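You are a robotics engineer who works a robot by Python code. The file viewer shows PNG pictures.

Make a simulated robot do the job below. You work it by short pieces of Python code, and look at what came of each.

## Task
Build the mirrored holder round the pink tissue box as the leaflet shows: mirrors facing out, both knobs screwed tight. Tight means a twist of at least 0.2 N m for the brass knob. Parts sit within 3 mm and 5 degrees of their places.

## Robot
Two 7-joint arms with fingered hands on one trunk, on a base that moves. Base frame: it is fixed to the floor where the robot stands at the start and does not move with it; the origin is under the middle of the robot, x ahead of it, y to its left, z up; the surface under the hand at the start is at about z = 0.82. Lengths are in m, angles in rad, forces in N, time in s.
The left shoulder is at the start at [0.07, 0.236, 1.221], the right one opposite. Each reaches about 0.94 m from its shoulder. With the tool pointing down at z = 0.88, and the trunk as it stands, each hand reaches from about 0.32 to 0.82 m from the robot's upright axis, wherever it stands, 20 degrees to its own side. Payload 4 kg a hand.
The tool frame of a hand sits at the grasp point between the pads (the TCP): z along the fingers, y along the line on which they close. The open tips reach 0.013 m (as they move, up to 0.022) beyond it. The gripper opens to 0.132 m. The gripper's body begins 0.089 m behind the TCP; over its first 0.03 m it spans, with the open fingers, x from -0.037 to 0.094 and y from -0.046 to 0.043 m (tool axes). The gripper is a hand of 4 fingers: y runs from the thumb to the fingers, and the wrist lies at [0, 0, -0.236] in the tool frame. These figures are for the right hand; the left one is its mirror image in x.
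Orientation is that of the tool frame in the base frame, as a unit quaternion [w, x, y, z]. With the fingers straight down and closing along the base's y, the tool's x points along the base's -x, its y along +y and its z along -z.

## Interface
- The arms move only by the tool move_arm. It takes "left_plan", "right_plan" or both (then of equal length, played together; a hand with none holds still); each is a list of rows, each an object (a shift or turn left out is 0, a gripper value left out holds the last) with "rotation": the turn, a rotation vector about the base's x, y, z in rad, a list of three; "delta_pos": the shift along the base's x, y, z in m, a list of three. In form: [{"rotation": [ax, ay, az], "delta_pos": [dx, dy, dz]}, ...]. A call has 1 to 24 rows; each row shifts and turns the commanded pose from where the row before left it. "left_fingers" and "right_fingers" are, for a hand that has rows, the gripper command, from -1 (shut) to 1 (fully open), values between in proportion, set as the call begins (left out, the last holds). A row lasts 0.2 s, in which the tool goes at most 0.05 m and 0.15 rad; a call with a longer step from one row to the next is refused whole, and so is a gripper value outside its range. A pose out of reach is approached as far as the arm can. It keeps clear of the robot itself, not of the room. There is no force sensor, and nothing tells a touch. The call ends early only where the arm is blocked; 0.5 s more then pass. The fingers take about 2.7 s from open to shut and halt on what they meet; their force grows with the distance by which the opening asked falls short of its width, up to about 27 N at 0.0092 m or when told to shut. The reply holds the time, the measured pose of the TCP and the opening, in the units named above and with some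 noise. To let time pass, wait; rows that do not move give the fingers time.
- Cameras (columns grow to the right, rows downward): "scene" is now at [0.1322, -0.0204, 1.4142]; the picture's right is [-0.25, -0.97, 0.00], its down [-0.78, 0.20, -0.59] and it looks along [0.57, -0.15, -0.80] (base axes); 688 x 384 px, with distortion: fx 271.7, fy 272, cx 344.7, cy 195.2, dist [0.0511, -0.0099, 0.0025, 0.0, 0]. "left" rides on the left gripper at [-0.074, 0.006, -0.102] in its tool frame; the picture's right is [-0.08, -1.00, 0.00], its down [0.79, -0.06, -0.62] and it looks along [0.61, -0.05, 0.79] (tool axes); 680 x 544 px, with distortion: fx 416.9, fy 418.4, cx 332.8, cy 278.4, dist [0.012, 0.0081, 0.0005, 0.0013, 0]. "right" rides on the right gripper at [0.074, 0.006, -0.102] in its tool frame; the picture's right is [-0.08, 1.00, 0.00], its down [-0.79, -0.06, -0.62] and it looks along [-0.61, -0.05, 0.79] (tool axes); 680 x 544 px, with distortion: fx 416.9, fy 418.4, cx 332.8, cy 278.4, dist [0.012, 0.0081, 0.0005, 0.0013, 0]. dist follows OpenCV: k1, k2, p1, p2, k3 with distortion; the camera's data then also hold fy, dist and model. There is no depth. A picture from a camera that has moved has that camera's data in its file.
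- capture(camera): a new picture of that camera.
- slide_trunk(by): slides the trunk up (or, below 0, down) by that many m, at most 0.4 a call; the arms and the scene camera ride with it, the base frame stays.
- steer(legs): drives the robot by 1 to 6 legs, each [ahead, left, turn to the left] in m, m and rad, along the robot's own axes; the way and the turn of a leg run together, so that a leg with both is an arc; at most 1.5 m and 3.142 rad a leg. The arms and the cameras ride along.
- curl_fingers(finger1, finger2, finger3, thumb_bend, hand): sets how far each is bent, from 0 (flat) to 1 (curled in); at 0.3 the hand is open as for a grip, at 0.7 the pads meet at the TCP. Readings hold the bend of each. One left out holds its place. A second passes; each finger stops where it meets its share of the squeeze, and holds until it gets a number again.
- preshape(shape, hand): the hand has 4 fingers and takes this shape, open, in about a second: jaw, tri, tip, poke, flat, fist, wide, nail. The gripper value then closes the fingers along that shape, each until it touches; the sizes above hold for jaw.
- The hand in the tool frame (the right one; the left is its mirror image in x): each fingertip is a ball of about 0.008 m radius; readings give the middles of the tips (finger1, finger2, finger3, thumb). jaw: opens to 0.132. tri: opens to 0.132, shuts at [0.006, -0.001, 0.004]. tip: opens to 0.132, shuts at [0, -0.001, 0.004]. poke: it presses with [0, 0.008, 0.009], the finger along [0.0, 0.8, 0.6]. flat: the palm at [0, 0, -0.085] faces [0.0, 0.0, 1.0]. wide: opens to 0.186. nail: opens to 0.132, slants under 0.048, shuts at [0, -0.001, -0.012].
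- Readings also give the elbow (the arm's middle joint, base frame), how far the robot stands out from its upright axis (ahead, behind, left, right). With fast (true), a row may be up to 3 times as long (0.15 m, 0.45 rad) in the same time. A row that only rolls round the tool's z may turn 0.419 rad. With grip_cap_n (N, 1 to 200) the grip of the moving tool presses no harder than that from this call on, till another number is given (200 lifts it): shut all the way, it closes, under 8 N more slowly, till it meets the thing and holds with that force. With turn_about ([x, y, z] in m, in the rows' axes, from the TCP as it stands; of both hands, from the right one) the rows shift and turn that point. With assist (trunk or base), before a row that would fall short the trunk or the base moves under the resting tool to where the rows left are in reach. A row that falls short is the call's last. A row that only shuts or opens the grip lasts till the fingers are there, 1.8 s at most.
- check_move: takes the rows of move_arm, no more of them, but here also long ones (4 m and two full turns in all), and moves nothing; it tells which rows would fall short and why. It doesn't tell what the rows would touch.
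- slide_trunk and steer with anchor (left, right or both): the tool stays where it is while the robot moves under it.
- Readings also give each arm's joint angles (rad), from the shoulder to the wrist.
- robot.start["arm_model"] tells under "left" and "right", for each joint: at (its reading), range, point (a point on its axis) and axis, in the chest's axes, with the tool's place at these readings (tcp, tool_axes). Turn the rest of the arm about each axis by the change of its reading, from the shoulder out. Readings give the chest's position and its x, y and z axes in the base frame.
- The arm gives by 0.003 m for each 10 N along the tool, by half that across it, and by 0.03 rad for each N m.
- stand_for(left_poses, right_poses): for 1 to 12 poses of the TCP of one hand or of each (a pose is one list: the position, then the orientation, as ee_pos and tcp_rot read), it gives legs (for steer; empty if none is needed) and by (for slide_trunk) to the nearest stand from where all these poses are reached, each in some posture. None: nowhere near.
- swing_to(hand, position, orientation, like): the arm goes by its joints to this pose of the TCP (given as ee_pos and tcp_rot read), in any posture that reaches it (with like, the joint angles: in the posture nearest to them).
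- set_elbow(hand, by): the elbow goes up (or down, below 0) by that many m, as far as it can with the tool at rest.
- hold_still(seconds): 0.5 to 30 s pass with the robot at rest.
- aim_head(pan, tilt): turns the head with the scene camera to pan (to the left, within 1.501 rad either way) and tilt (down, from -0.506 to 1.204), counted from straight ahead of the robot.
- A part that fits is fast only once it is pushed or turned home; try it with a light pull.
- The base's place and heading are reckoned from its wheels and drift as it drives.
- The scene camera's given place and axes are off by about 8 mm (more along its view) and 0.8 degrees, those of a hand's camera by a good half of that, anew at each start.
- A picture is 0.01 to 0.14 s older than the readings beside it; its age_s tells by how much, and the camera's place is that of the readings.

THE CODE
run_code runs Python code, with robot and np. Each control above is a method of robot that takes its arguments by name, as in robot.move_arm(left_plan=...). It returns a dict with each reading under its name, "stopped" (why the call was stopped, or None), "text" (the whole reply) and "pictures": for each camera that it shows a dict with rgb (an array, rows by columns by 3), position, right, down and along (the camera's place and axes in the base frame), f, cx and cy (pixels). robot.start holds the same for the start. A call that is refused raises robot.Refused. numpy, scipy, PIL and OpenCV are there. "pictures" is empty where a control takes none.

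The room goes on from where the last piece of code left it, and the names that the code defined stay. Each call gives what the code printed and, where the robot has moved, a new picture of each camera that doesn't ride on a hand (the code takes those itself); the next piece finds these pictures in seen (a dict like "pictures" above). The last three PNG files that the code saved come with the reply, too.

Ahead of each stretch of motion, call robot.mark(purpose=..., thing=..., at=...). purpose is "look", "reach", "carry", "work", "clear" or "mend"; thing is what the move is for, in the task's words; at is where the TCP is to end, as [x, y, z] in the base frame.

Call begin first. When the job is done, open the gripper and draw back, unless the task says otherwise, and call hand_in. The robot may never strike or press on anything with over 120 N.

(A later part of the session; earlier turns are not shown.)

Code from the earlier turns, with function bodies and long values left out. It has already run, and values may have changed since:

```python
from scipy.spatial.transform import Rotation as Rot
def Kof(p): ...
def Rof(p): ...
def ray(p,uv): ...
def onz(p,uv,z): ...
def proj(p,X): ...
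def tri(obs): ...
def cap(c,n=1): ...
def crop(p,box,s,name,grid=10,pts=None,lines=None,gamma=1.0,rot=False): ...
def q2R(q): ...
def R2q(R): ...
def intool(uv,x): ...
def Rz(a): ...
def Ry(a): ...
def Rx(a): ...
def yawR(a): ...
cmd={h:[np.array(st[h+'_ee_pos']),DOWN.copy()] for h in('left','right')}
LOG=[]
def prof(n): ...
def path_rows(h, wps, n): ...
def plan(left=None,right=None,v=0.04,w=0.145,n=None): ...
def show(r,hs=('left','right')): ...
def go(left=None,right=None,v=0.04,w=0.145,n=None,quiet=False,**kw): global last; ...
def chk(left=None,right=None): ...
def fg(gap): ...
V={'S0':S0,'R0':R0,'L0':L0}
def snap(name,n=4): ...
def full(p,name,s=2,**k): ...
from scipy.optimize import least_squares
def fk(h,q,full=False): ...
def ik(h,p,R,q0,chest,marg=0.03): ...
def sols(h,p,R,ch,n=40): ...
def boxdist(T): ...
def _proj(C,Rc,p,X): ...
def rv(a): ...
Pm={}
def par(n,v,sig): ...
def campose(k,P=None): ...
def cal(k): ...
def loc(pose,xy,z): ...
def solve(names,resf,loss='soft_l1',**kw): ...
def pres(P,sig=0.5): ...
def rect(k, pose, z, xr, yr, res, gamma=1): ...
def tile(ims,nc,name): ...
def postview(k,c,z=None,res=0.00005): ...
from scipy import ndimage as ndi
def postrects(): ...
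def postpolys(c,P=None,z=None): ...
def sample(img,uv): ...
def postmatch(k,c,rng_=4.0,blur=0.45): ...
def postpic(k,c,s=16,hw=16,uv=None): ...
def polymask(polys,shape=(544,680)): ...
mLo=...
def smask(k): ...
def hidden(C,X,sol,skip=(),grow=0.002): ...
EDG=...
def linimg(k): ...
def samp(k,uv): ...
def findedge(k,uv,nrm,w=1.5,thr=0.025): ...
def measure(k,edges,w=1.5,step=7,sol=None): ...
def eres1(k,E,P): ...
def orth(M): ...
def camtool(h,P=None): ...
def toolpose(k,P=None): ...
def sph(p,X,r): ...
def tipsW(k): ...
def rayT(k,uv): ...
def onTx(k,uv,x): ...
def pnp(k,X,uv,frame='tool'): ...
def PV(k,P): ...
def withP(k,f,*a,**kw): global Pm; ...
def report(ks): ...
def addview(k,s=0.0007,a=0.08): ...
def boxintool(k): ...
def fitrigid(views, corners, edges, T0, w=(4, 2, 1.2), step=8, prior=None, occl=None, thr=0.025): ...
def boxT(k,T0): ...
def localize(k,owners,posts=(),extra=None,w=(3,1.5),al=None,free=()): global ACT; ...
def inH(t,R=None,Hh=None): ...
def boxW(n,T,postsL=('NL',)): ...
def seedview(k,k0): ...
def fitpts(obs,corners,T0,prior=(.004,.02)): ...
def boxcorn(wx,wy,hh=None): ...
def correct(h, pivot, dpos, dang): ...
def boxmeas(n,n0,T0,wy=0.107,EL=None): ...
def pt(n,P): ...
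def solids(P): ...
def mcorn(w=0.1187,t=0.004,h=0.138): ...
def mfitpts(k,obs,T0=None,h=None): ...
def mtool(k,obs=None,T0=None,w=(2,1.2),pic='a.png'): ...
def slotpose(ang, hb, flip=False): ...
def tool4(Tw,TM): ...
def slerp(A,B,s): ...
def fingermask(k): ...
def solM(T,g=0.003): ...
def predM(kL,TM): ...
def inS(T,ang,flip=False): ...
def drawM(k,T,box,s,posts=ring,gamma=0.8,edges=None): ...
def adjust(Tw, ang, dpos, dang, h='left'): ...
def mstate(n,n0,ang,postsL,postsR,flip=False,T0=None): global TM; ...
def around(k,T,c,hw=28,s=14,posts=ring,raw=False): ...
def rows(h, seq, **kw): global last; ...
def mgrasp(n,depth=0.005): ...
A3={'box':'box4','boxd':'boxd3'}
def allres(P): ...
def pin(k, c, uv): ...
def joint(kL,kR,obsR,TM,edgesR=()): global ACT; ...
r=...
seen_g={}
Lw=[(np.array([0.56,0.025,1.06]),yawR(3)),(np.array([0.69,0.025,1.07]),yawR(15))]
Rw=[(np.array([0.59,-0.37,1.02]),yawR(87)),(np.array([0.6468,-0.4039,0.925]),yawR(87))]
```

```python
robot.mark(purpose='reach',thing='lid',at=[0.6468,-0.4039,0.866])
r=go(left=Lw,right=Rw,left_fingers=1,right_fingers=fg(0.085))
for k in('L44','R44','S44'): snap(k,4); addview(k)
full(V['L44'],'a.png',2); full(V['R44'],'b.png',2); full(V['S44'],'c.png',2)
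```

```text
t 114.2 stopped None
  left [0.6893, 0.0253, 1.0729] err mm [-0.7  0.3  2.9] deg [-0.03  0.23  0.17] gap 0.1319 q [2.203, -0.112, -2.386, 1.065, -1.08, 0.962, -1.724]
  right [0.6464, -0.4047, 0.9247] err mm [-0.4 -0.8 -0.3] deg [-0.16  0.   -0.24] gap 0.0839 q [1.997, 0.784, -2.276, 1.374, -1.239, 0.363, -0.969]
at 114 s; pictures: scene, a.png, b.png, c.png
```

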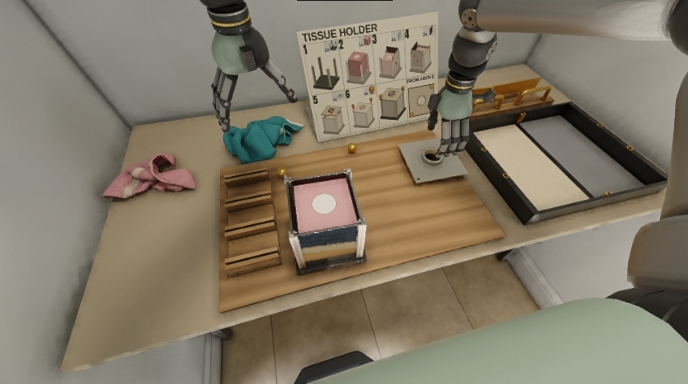

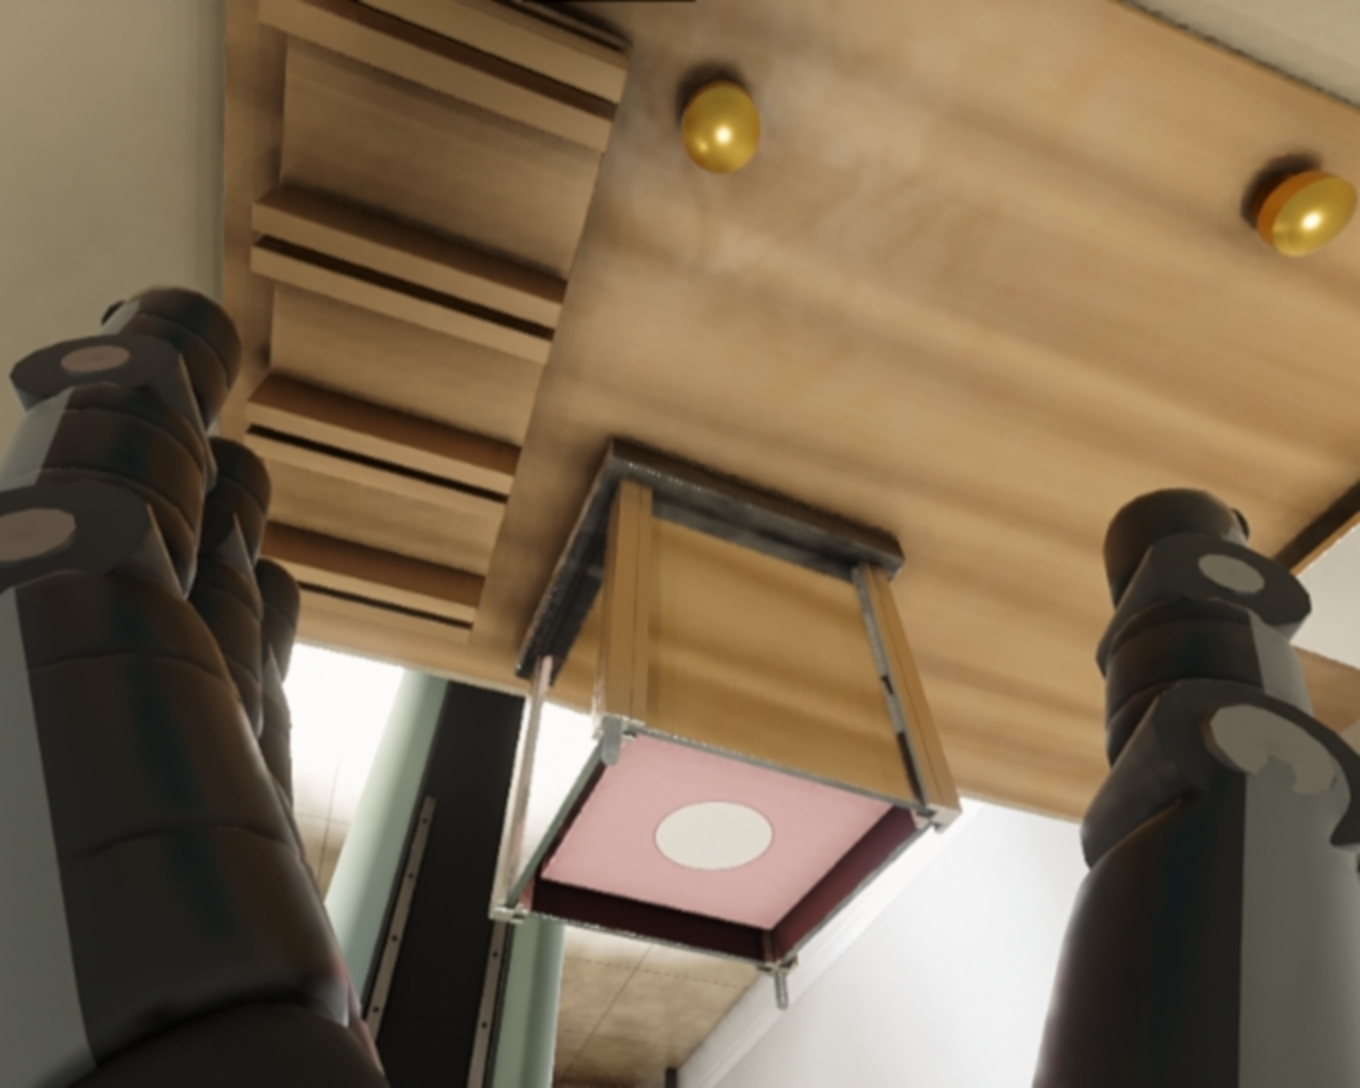

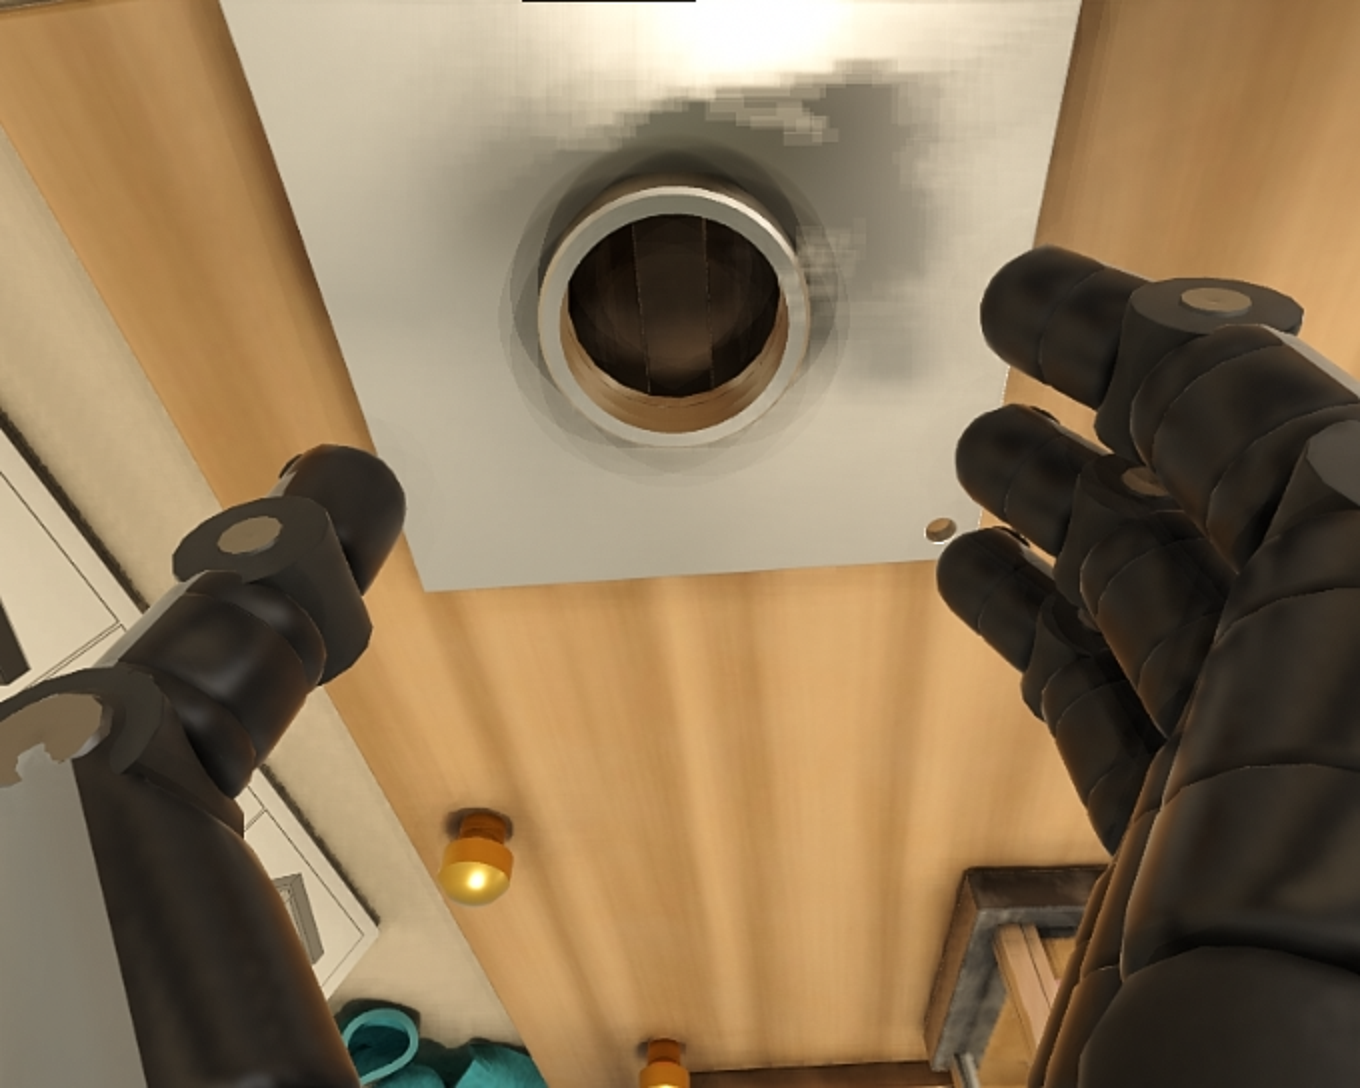

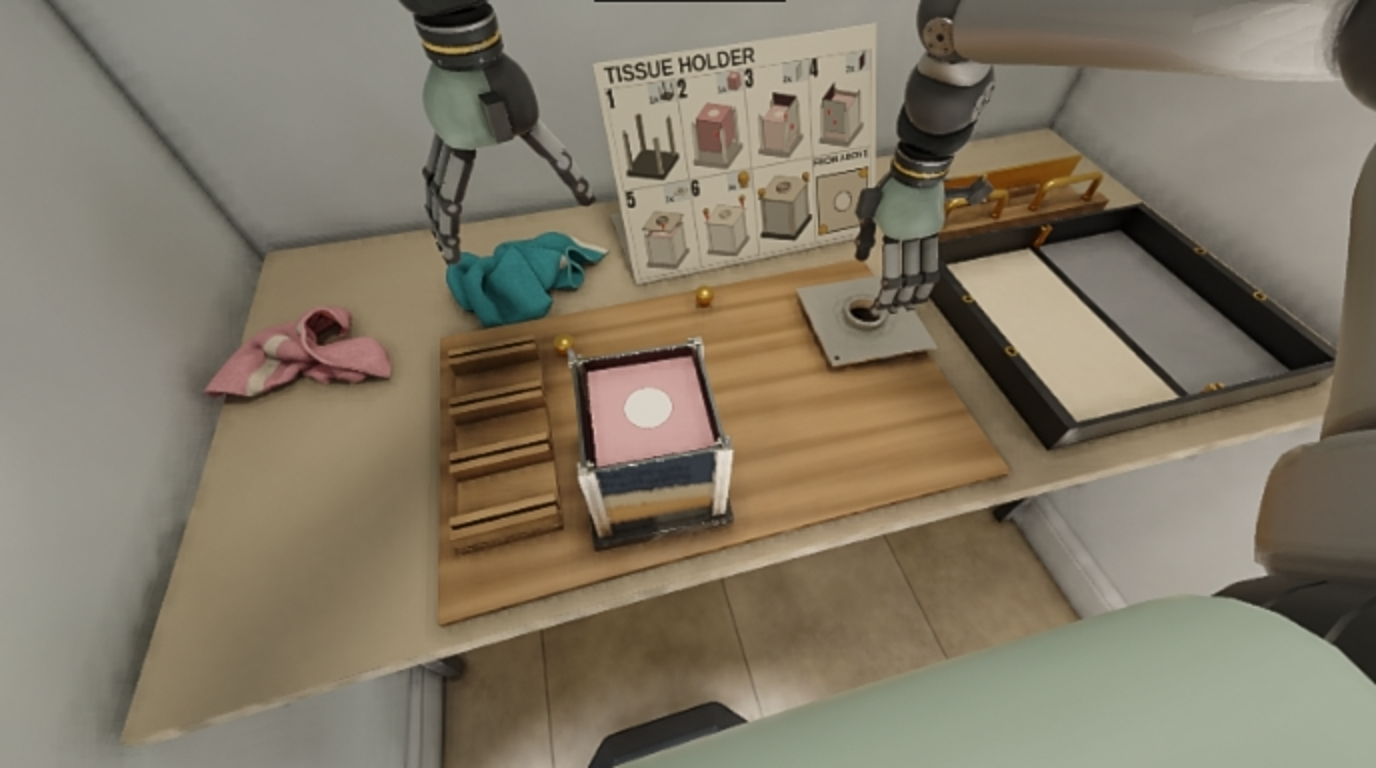

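```python
def circ(c,r,n=48,a0=0,a1=360):
    a=np.radians(np.linspace(a0,a1,n)); return np.c_[c[0]+r*np.cos(a),c[1]+r*np.sin(a),np.full(n,c[2])]
def pj(k,X): return _proj(*campose(k),V[k],X)
k='R44'
lp=Pm['lid']; tl=np.array([lp[0],lp[1],lp[3]]); Rl=rv([0,0,lp[2]])
hl=0.075
Ls=[pj(k,tl+np.array([[hl,hl,0],[hl,-hl,0],[-hl,-hl,0],[-hl,hl,0],[hl,hl,0]])@Rl.T)]
for c,r in[((0,0,0.012),0.027),((0,0,0.012),0.02325),((0,0,0),0.027),((-0.065,0.065,0),0.004)]: Ls.append(pj(k,tl+circ(c,r)@Rl.T))
crop(V[k],(180,60,520,310),4,'a.png',grid=0,lines=Ls)
crop(V[k],(240,70,440,240),6,'b.png',grid=10)
crop(V[k],(450,245,500,290),16,'c.png',grid=5)
```

```text
at 114 s; pictures: a.png, b.png, c.png
```

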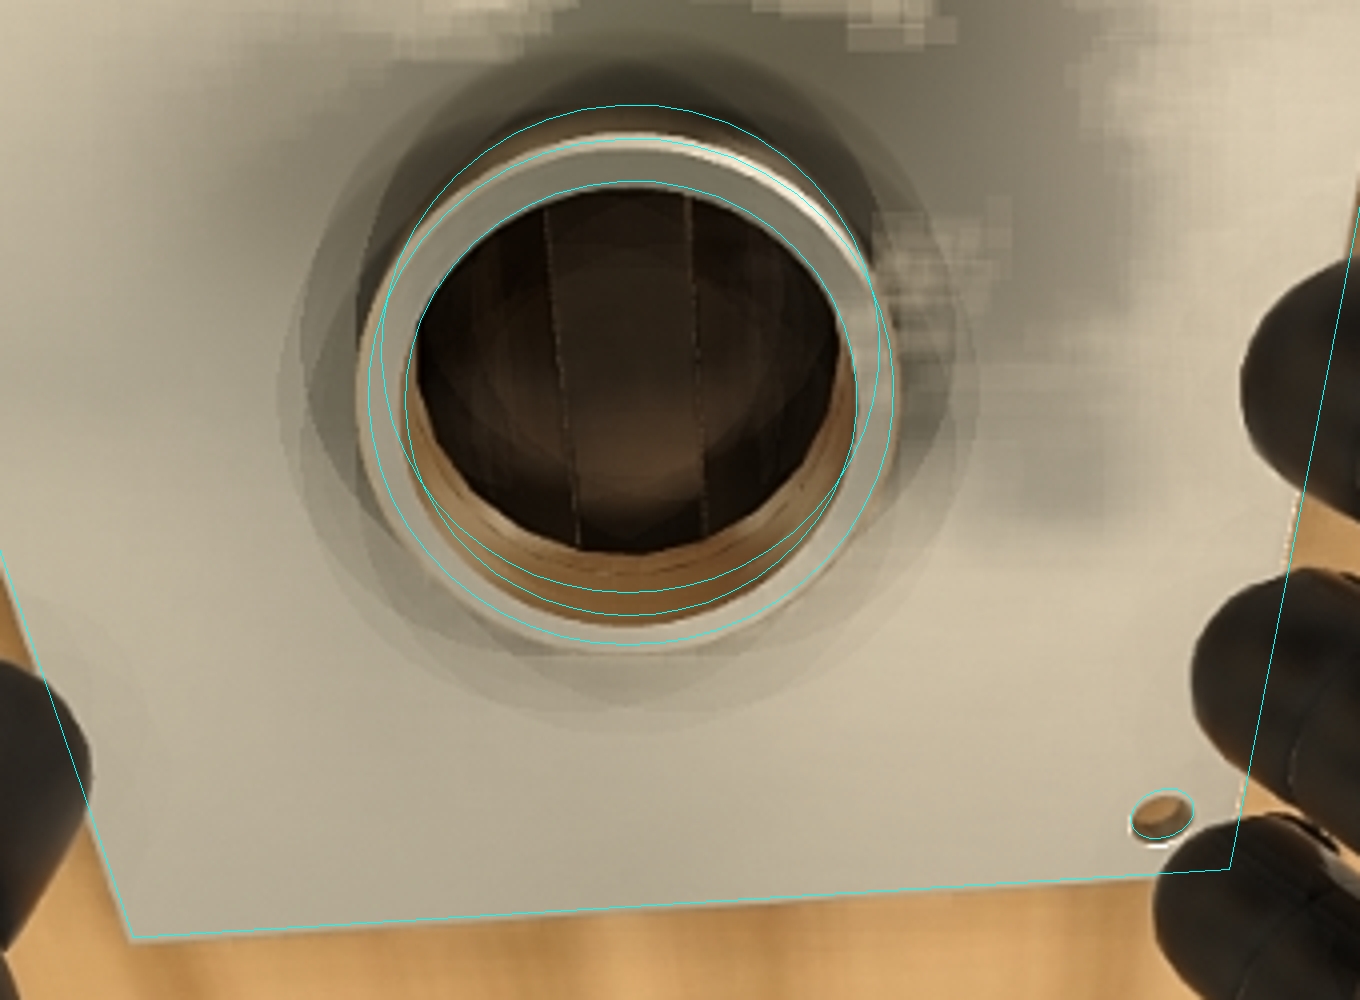

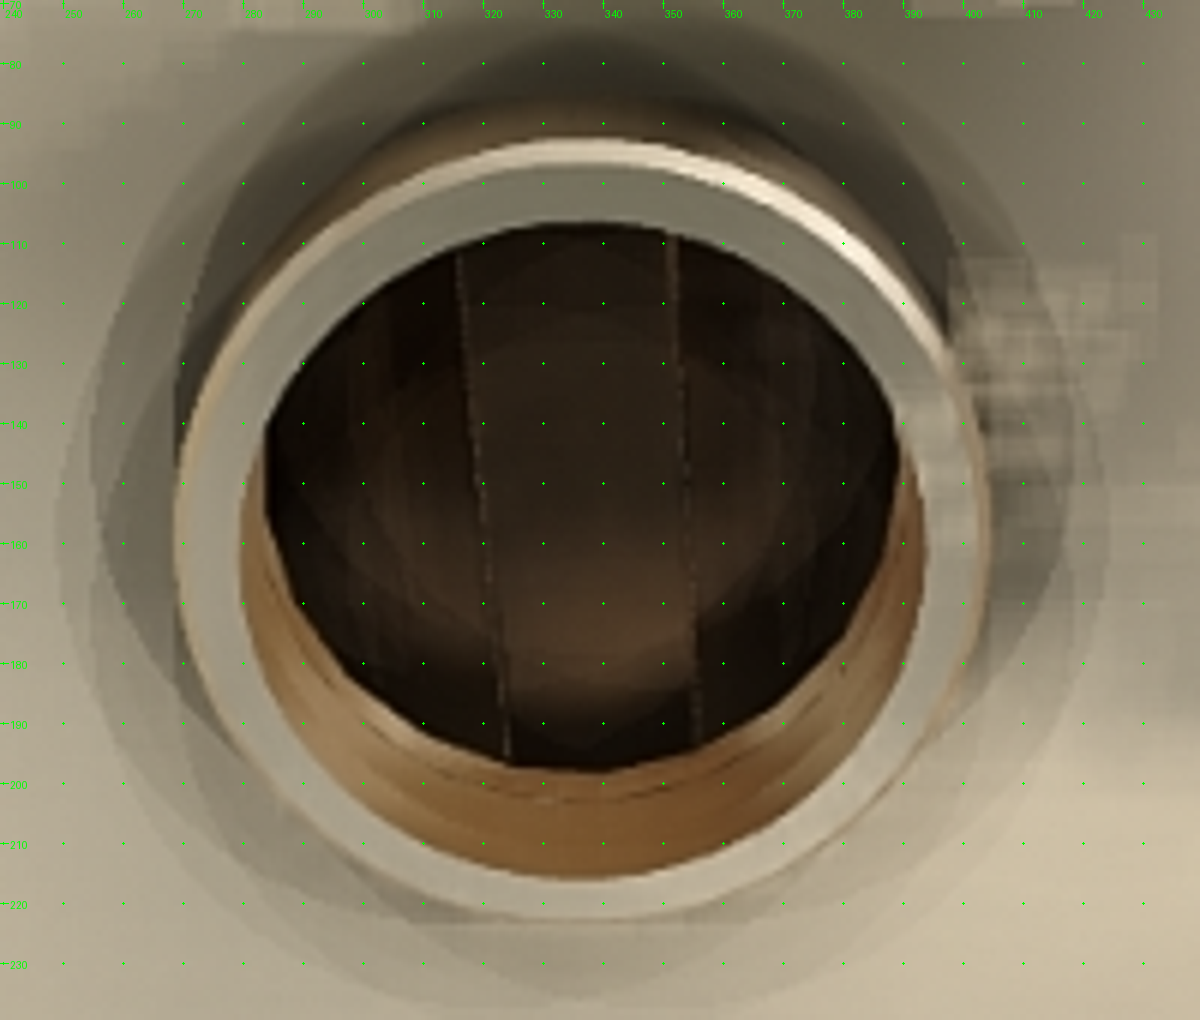

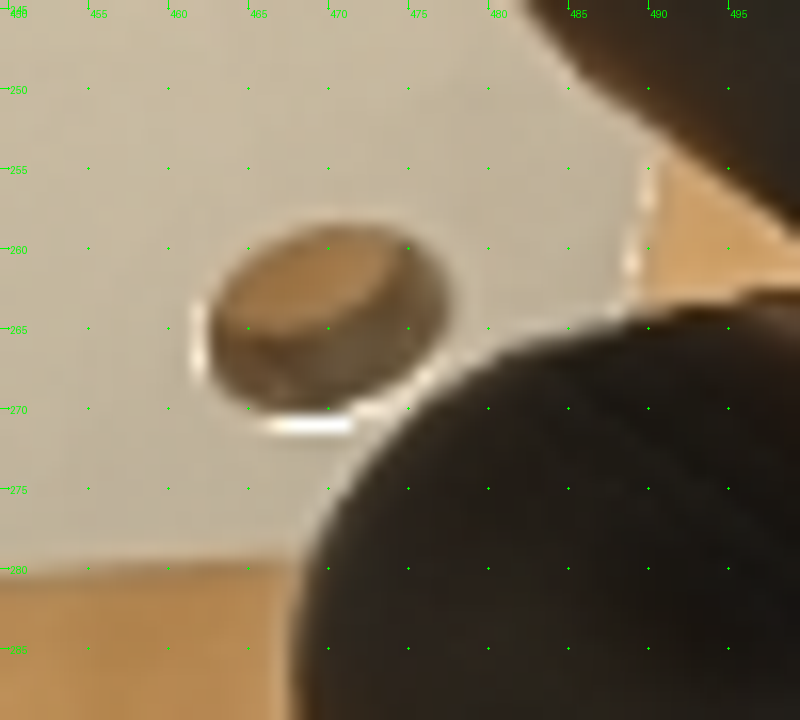

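```python
def seg(A,B,n=24):
    A,B=np.array(A,float),np.array(B,float); return A+((np.arange(n)+.5)/n)[:,None]*(B-A)
def fitcurves(model,x0,sig,ws=(3,1.5,1.0),thr=0.025,verbose=True,scale=0.5):
    # model(x) -> list of (name,k,uv[n,2]) projected curves; edge points are sought along the normals
    x=np.array(x0,float); x0=x.copy(); sig=np.array(sig,float)
    for w in ws:
        obs=[]
        for i,(nm,k,uv) in enumerate(model(x)):
            tg=np.gradient(uv,axis=0); tg/=np.linalg.norm(tg,axis=1)[:,None]; nr=np.c_[-tg[:,1],tg[:,0]]
            H,W=V[k]['rgb'].shape[:2]; ok=(uv[:,0]>4)&(uv[:,0]<W-5)&(uv[:,1]>4)&(uv[:,1]<H-5)
            if 'mask' in V[k]: ok[ok]&=~V[k]['mask'][uv[ok,1].astype(int),uv[ok,0].astype(int)]
            if not ok.any(): continue
            d,g=findedge(k,uv[ok],nr[ok],w,thr); idx=np.where(ok)[0][g]
            if len(idx): obs.append((i,nm,k,idx,(uv[ok]+d[:,None]*nr[ok])[g],nr[idx]))
        def res(z,raw=False):
            xx=x+z*sig; M=model(xx); r=[((M[i][2][idx]-q)*nr).sum(1) for i,nm,k,idx,q,nr in obs]
            if raw: return r
            return np.r_[np.concatenate([np.sign(q)*np.sqrt(np.log1p((q/scale)**2))*1.6/np.sqrt(max(len(q)/4,1)) for q in r]),(xx-x0)/sig]
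        s=least_squares(res,np.zeros(len(x)),diff_step=None,x_scale=0.1); rr=res(s.x,True); x=x+s.x*sig
    sd=np.sqrt(np.diag(np.linalg.pinv(s.jac.T@s.jac)))*sig
    if verbose: print(' '.join('%s/%s:%d(%.2f,%.2f)'%(o[2],o[1],len(q),np.median(q),np.median(abs(q-np.median(q)))) for o,q in zip(obs,rr)))
    return x,sd
def darkmask(k,thr=70,it=4,keep=None):
    g=V[k]['rgb'].astype(float).max(2); m=ndi.binary_opening(g<thr,iterations=2); lab,n=ndi.label(m)
    ids=set(lab[-1,:])|set(lab[200:,0])|set(lab[100:,-1]); m=np.isin(lab,[i for i in ids if i]); return ndi.binary_dilation(ndi.binary_fill_holes(m),iterations=it)
V['R44']['mask']=darkmask('R44')
def lidm(x,k='R44'):
    t=x[:3]; R=rv(x[3:6])@Rl; hc,ri,ro,hh,hr=x[6:11]; hl=0.075; P=lambda X:pj(k,t+X@R.T)
    return [('F',k,P(seg([hl,-hl,0],[hl,hl,0],40))),('L',k,P(seg([hl,hl,0],[-hl,hl,0],40))),('N',k,P(seg([-hl,-hl,0],[-hl,hl,0],40))),
            ('ci',k,P(circ((0,0,hc),ri,48))),('co',k,P(circ((0,0,hc-0.001),ro,24,180,360))),('cb',k,P(circ((0,0,-x[11]),x[12],20,30,150))),('hole',k,P(circ((-hh,hh,0),hr,16)))]
x0=np.r_[tl,0,0,0,0.0125,0.0235,0.028,0.065,0.004,0.003,0.0235]
x,sd=fitcurves(lidm,x0,[.003]*3+[.003,.003,.01,.003,.002,.002,.001,.001,.002,.001],ws=(3,2,1.2))
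print(np.round(x,4),np.round(sd,4)); xl44=x
crop(V['R44'],(180,60,520,310),4,'a.png',grid=0,lines=[m[2] for m in lidm(x)])
tp,Rp=toolpose('R44'); print('tool',tp,cmd['right'][0],V['R44']['rd']['right_ee_pos'])
print('lid in tool',(x[:3]-tp)@Rp)
```

```text
R44/F:30(-0.04,0.06) R44/L:37(0.03,0.08) R44/N:15(-0.05,0.10) R44/ci:47(0.01,0.05) R44/co:24(-0.01,0.07) R44/cb:20(0.03,0.11) R44/hole:16(-0.01,0.04)
[ 0.6472 -0.4038  0.8526 -0.0009 -0.0024  0.0001  0.0129  0.0234  0.0279  0.0652  0.0038  0.0037  0.0233] [0.     0.0002 0.0001 0.0021 0.0015 0.0011 0.0004 0.0001 0.0001 0.0001 0.0001 0.001  0.0004]
tool [ 0.6468 -0.4044  0.9253] [ 0.6468 -0.4039  0.925 ] [0.6464, -0.4047, 0.9247]
lid in tool [-0.0008 -0.0004  0.0727]
at 114 s; pictures: a.png
```

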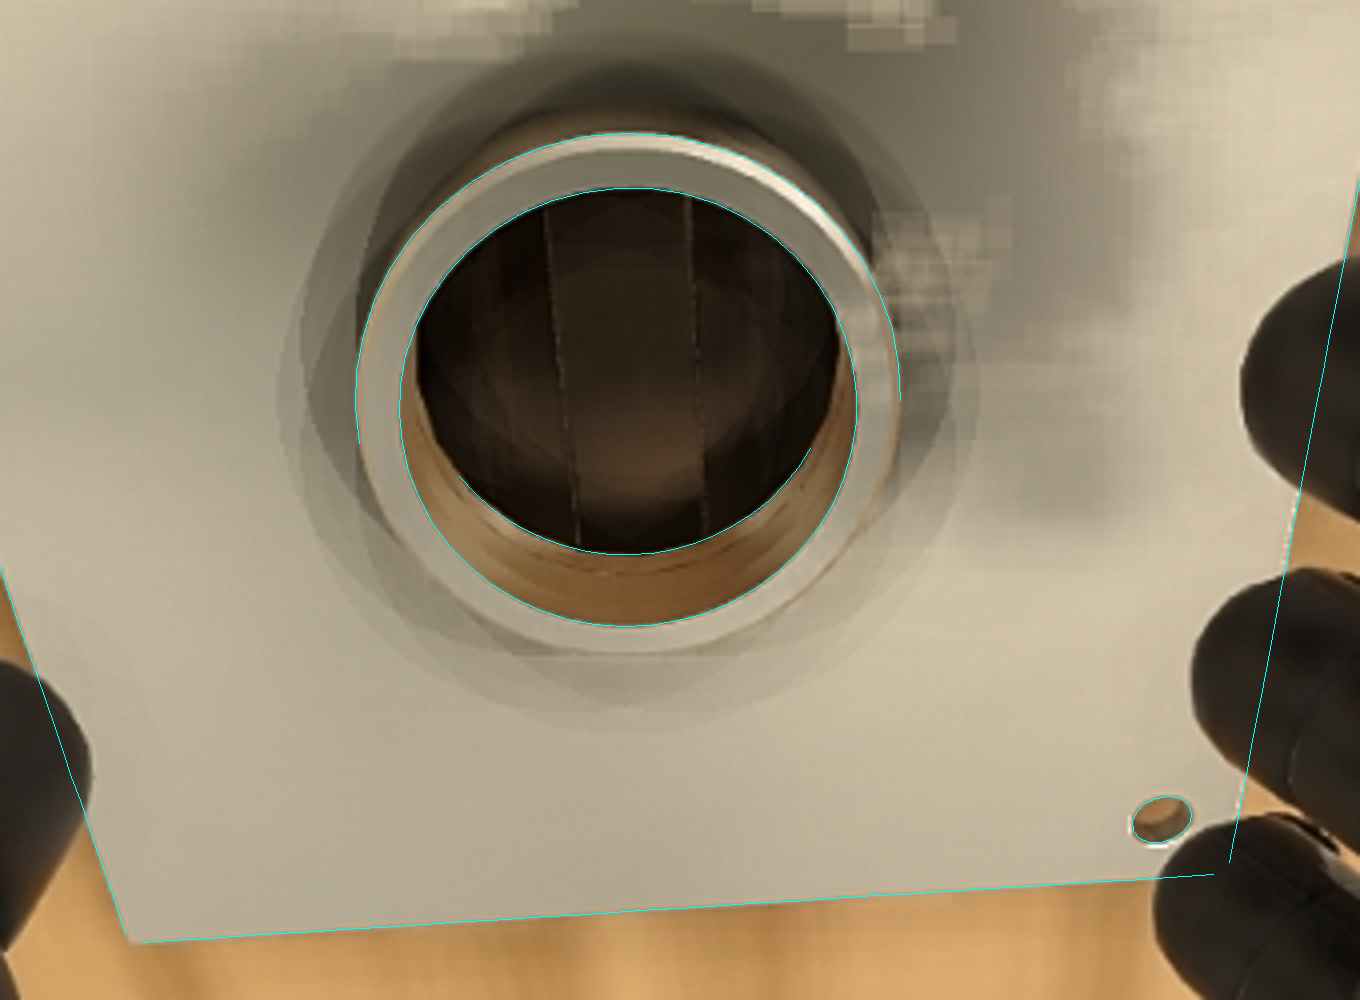

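```python
Rg=Ry(1.2)@yawR(87)
pg=np.array([0.6461,-0.4031,0.925-0.0727+0.0137])
r=go(right=(pg,Rg),v=0.02,right_fingers=fg(0.068))
snap('R45',4); addview('R45'); V['R45']['mask']=darkmask('R45')
print(r['right_fingertips'])
def lidm2(x,k,full=False,Rb=None):
    t=x[:3]; R=rv(x[3:6])@(Rl if Rb is None else Rb); hl=0.075; P=lambda X:pj(k,t+X@R.T)
    return [('F',k,P(seg([hl,-hl,0],[hl,hl,0],40))),('L',k,P(seg([hl,hl,0],[-hl,hl,0],40))),('N',k,P(seg([-hl,-hl,0],[-hl,hl,0],40))),
            ('ci',k,P(circ((0,0,0.0129),0.0234,48))),('co',k,P(circ((0,0,0.0119),0.0279,24,200,340))),('cb',k,P(circ((0,0,-0.0037),0.0233,20,30,150)))]
x,sd=fitcurves(lambda x:lidm2(x,'R45'),xl44[:6],[.003]*3+[.01,.01,.01],ws=(5,3,1.5,1.2))
print(np.round(x,4),np.round(sd,4)); xl45=x
tp,Rp=toolpose('R45'); print('tool',tp,cmd['right'][0]); print('lid in tool',(x[:3]-tp)@Rp)
full(V['R45'],'a.png',2,lines=[m[2] for m in lidm2(x,'R45')])
```

```text
t 115.5 stopped None
  right [0.6473, -0.405, 0.8679] err mm [ 1.2 -1.9  1.9] deg [ 0.27  0.01 -0.24] gap 0.0684 q [1.854, 0.771, -2.232, 1.312, -1.183, 0.321, -0.983]
[[0.0228, 0.0414, 0.0048], [0.0012, 0.0403, 0.0047], [-0.0231, 0.0403, 0.0049], [-0.0004, -0.045, 0.0037]]
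R45/F:23(-0.03,0.06) R45/L:37(-0.18,0.07) R45/N:9(0.01,0.05) R45/ci:48(0.15,0.12) R45/co:23(0.10,0.06) R45/cb:20(0.35,0.10)
[ 0.6466 -0.4047  0.8525 -0.0012 -0.0019  0.0009] [0.     0.     0.0001 0.0009 0.0012 0.0014]
tool [ 0.647  -0.4041  0.867 ] [ 0.6461 -0.4031  0.866 ]
lid in tool [0.0007 0.0001 0.0146]
at 115 s; pictures: scene, a.png
```

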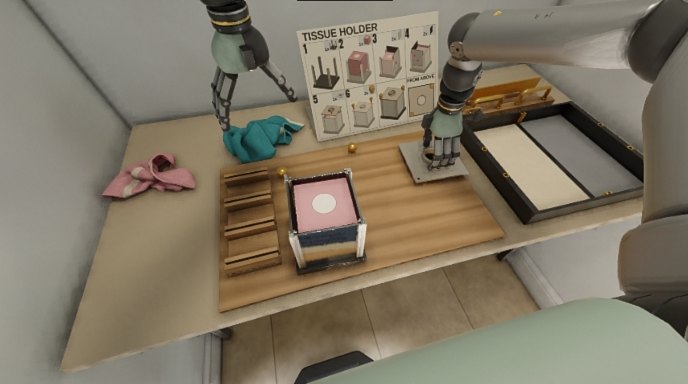

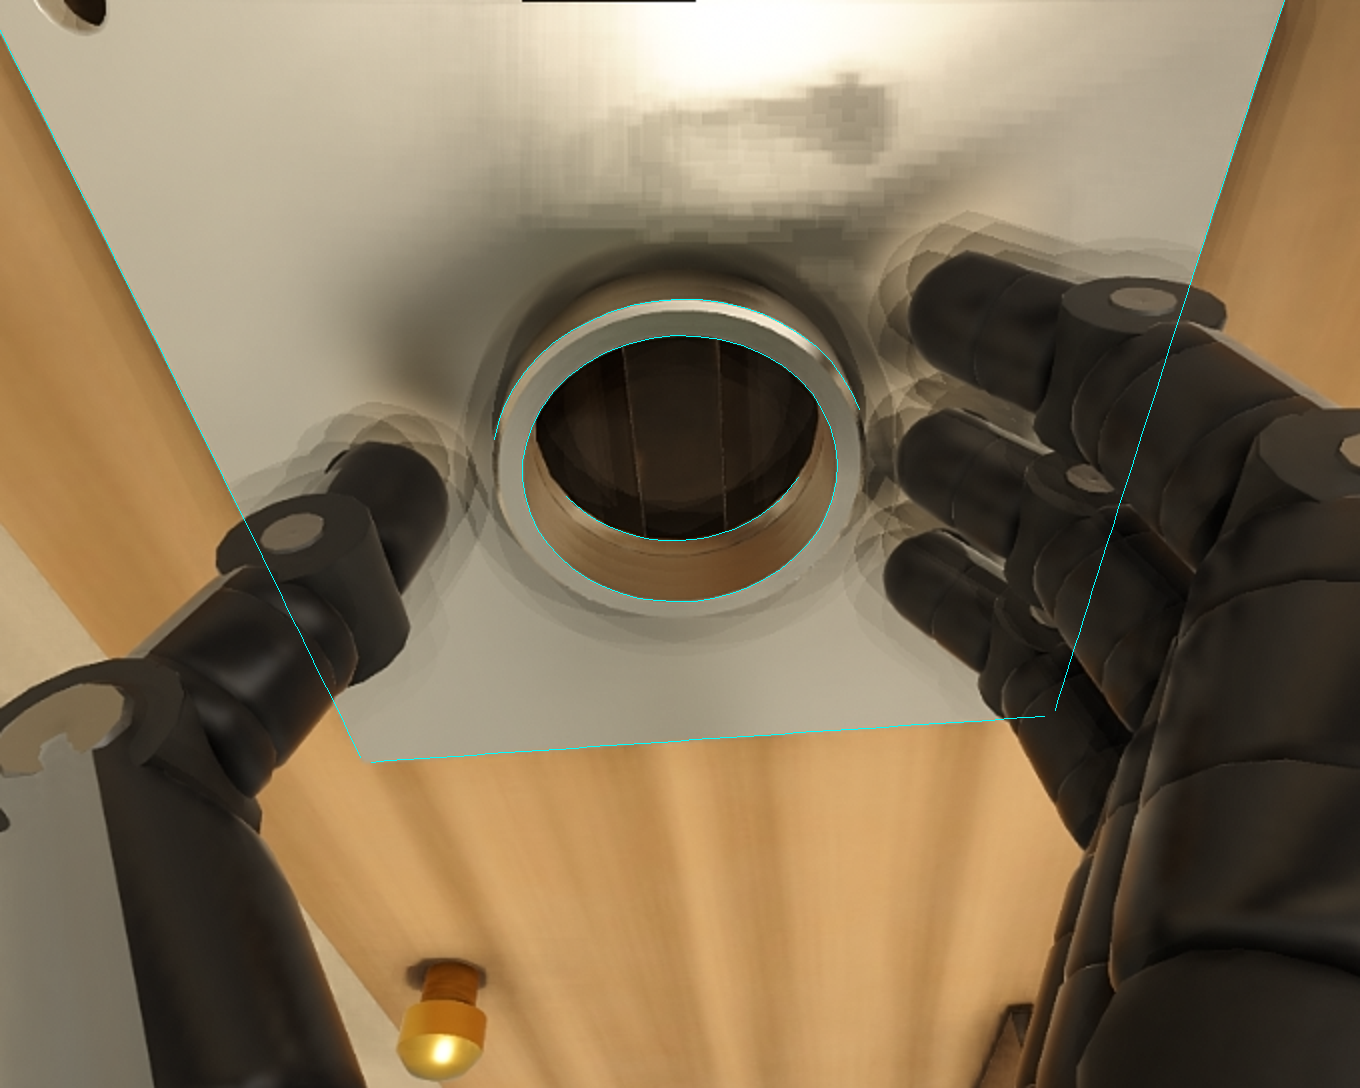

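```python
r=go(right=(pg+[-0.0004,0,-0.0006],Rg),n=8,right_fingers=-1,grip_cap_n=25)
print(r['right_fingertips'],r['right_bend'])
snap('R46',2); addview('R46'); V['R46']['mask']=darkmask('R46')
x,sd=fitcurves(lambda x:lidm2(x,'R46'),xl45[:6],[.003]*3+[.02,.02,.02],ws=(6,3,1.5,1.2))
print(np.round(x,4),np.round(sd,4)); xl46=x
tp,Rp=toolpose('R46'); print('tool',tp,cmd['right'][0]); print('lid in tool',(x[:3]-tp)@Rp)
full(V['R46'],'a.png',2,lines=[m[2] for m in lidm2(x,'R46')])
```

```text
t 117.6 stopped None
  right [0.6473, -0.4051, 0.8677] err mm [ 1.6 -2.   2.3] deg [ 0.19 -0.07 -0.16] gap 0.0438 q [1.854, 0.775, -2.232, 1.316, -1.182, 0.318, -0.981]
[[0.0227, 0.0249, 0.0052], [0.0003, 0.034, 0.0045], [-0.0232, 0.0221, 0.0055], [0.0003, -0.0331, 0.0033]] [0.6, 0.54, 0.61, 0.55]
R46/F:24(0.01,0.06) R46/L:32(-0.17,0.07) R46/N:13(0.03,0.14) R46/ci:47(0.09,0.10) R46/co:18(0.12,0.09) R46/cb:20(0.33,0.12)
[ 0.6465 -0.4048  0.8525 -0.0015 -0.0015 -0.0001] [0.     0.     0.     0.0009 0.0012 0.0015]
tool [ 0.6471 -0.4041  0.8668] [ 0.6457 -0.4031  0.8654]
lid in tool [0.0007 0.0003 0.0144]
at 118 s; pictures: scene, a.png
```

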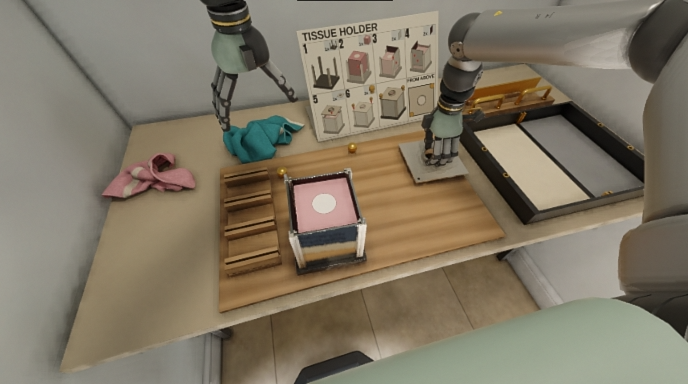

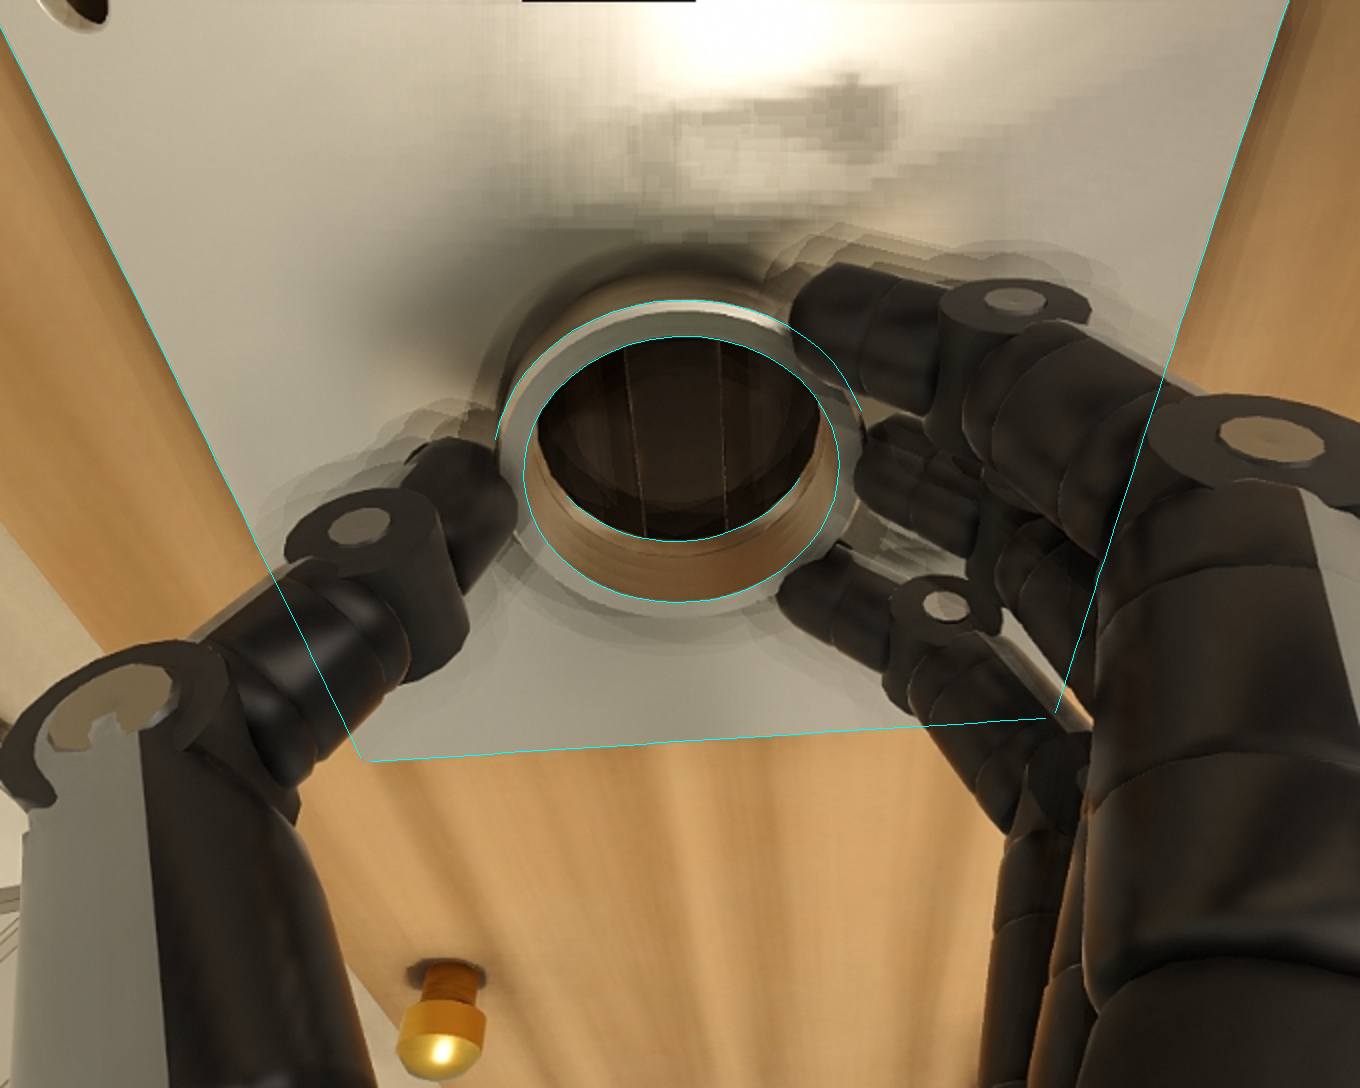

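```python
robot.mark(purpose='carry',thing='lid',at=[0.4852,-0.0586,1.011])
r=go(right=(cmd['right'][0]+[0,0,0.014],Rg),v=0.006)
print(r['right_fingertips'],r['right_bend'])
def lid_in_tool(k,T0):
    # T0: (t,R) of the lid in the right tool frame -> refined
    tp,Rp=toolpose(k); Rb=Rp@T0[1]
    V[k]['mask']=darkmask(k)
    x,sd=fitcurves(lambda x:lidm2(x,k,Rb=Rb),np.r_[tp+Rp@T0[0],0,0,0],[.003]*3+[.03]*3,ws=(6,3,1.5,1.2))
    T=((x[:3]-tp)@Rp,Rp.T@rv(x[3:])@Rb)
    print('lid in tool',np.round(T[0]*1000,2),'change deg',np.round(np.degrees(Rot.from_matrix(T[1]@T0[1].T).as_rotvec()),2),'world',x[:3],'tilt',np.round(np.degrees(Rot.from_matrix(Rp@T[1]).as_rotvec()),2))
    return T,[m[2] for m in lidm2(x,k,Rb=Rb)]
tp,Rp=toolpose('R46'); TL46=((xl46[:3]-tp)@Rp,Rp.T@rv(xl46[3:])@Rl)
snap('R47',2); addview('R47'); TL47,ls=lid_in_tool('R47',TL46)
full(V['R47'],'a.png',2,lines=ls)
```

```text
t 119.3 stopped None
  right [0.6465, -0.4043, 0.8798] err mm [ 0.8 -1.2  0.4] deg [ 0.28  0.17 -0.16] gap 0.0434 q [1.88, 0.777, -2.229, 1.323, -1.211, 0.328, -0.986]
[[0.0227, 0.0249, 0.0052], [0.0003, 0.034, 0.0045], [-0.0232, 0.0221, 0.0055], [0.0003, -0.0331, 0.0033]] [0.6, 0.54, 0.61, 0.55]
R47/F:24(0.00,0.06) R47/L:32(-0.17,0.11) R47/N:12(0.06,0.09) R47/ci:47(0.16,0.12) R47/co:18(0.09,0.04) R47/cb:20(0.29,0.12)
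lid in tool [ 0.8   0.28 14.58] change deg [ 0.15 -0.27  0.42] world [ 0.6461 -0.4044  0.8651] tilt [ 0.21  0.07 -3.58]
at 119 s; pictures: scene, a.png
```

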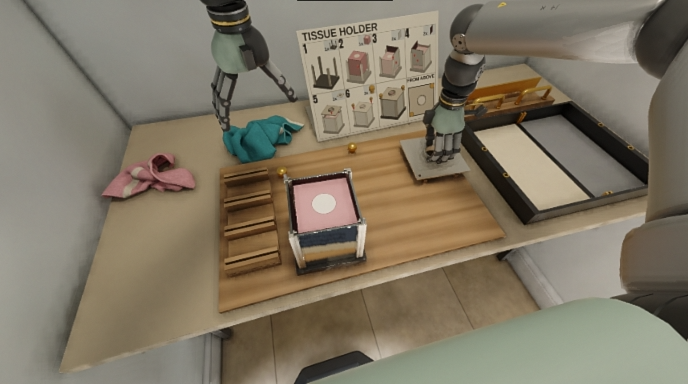

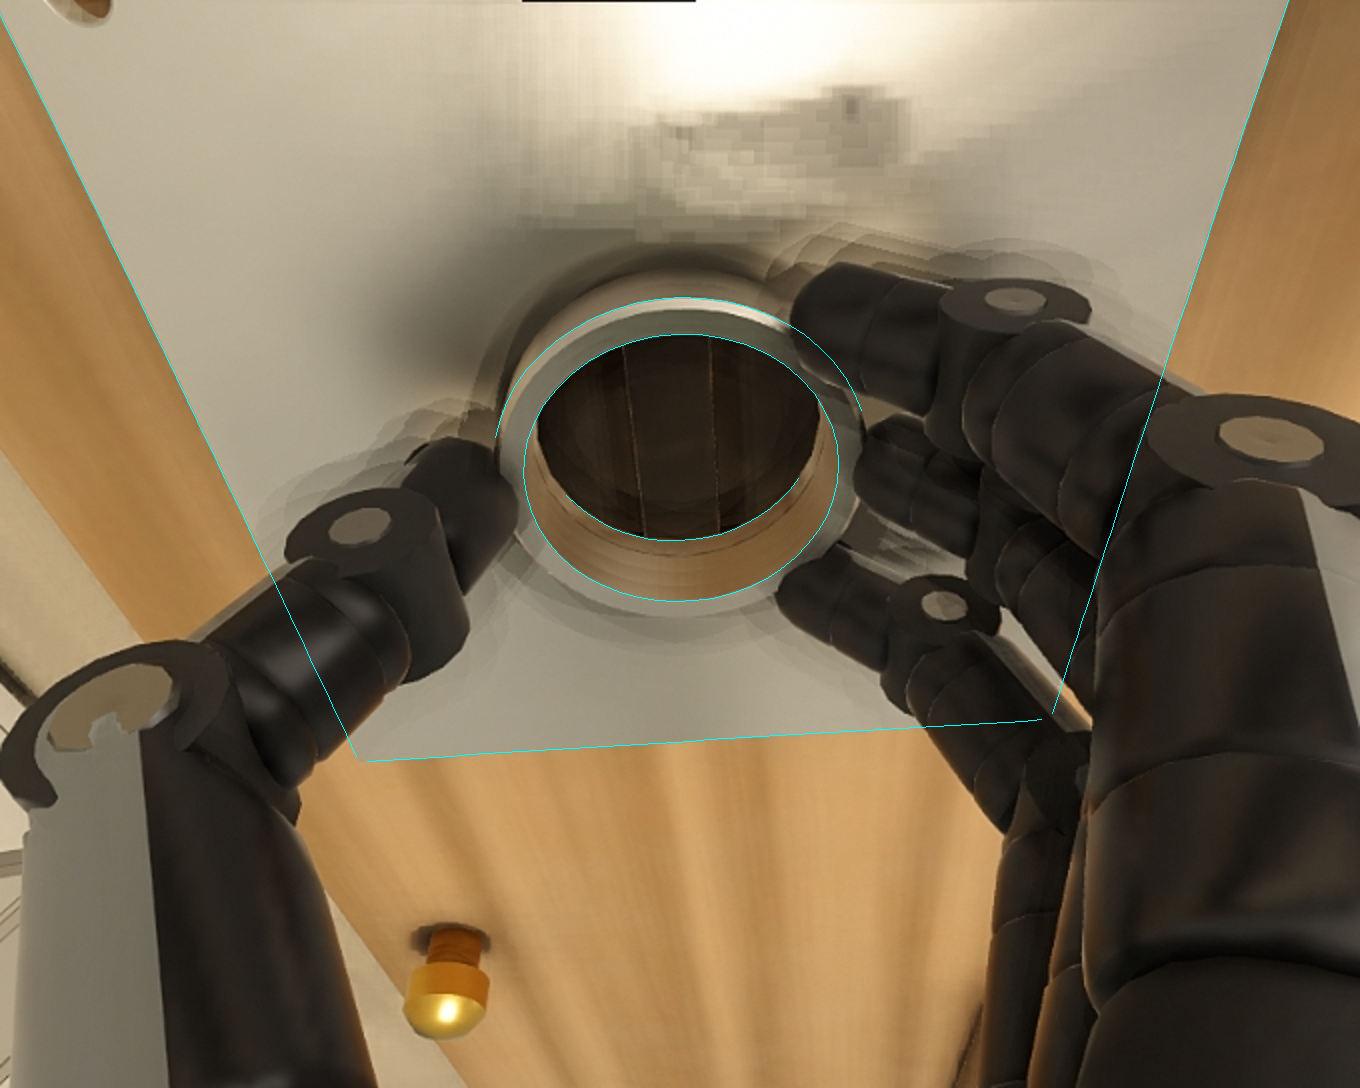

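```python
snap('L47',6); addview('L47'); snap('S47',6); addview('S47')
V['L47']['mask']=mLo; V['S47']['mask']=smask('S47')
print([e for e in EDG if e[2] in('base',)]); print(set(e[2] for e in EDG))
localize('L47',['base','box'],al=A3)
localize('S47',['base','box'],al=A3)
def studlines(k,c,z0=0.9925,z1=1.0065,r=0.003):
    return [pj(k,circ((c[0],c[1],z0),r,16)),pj(k,circ((c[0],c[1],z1),r,16))]
ims=[]
for k,s,hw in(('L47',12,24),('S47',24,12)):
    for n in('FL','NR'):
        X=pt('stud.'+n,Pm); u,v=pj(k,X-[0,0,0.007])[0]; print(k,n,X,u,v)
        ims.append(crop(V[k],(u-hw,v-hw,u+hw,v+hw),s,'t.png',grid=0,lines=studlines(k,X)))
        ims.append(crop(V[k],(u-hw,v-hw,u+hw,v+hw),s,'t.png',grid=5))
tile(ims[:4],2,'a.png'); tile(ims[4:],2,'b.png')
```

```text
[('base.FR', 'base.FL', 'base'), ('base.FL', 'base.NL', 'base'), ('base.NL', 'base.NR', 'base'), ('base.NR', 'base.FR', 'base')]
{'lid', 'M4', 'base', 'box', 'M3', 'M1', 'M2'}
L47 v [-2.1 -1.8 -0.7 -1.9 -0.6  0.9] edges 6 rms 0.52 [('base.NR', 'base.FR', -1.8)] {}
S47 v [0.  0.6 0.1 0.6 0.3 0.9] edges 7 rms 0.54 [('base.NL', 'base.NR', 0.7)] {}
L47 FL [0.5539 0.0015 1.0065] 301.1183720160919 370.3576791692078
L47 NR [ 0.4165 -0.1187  1.0065] 386.4941045252565 494.457821757345
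S47 FL [0.5539 0.0015 1.0065] 285.5515168780789 176.4736529377002
S47 NR [ 0.4165 -0.1187  1.0065] 363.5481425780225 219.90482978108577
at 119 s; pictures: t.png, a.png, b.png
```

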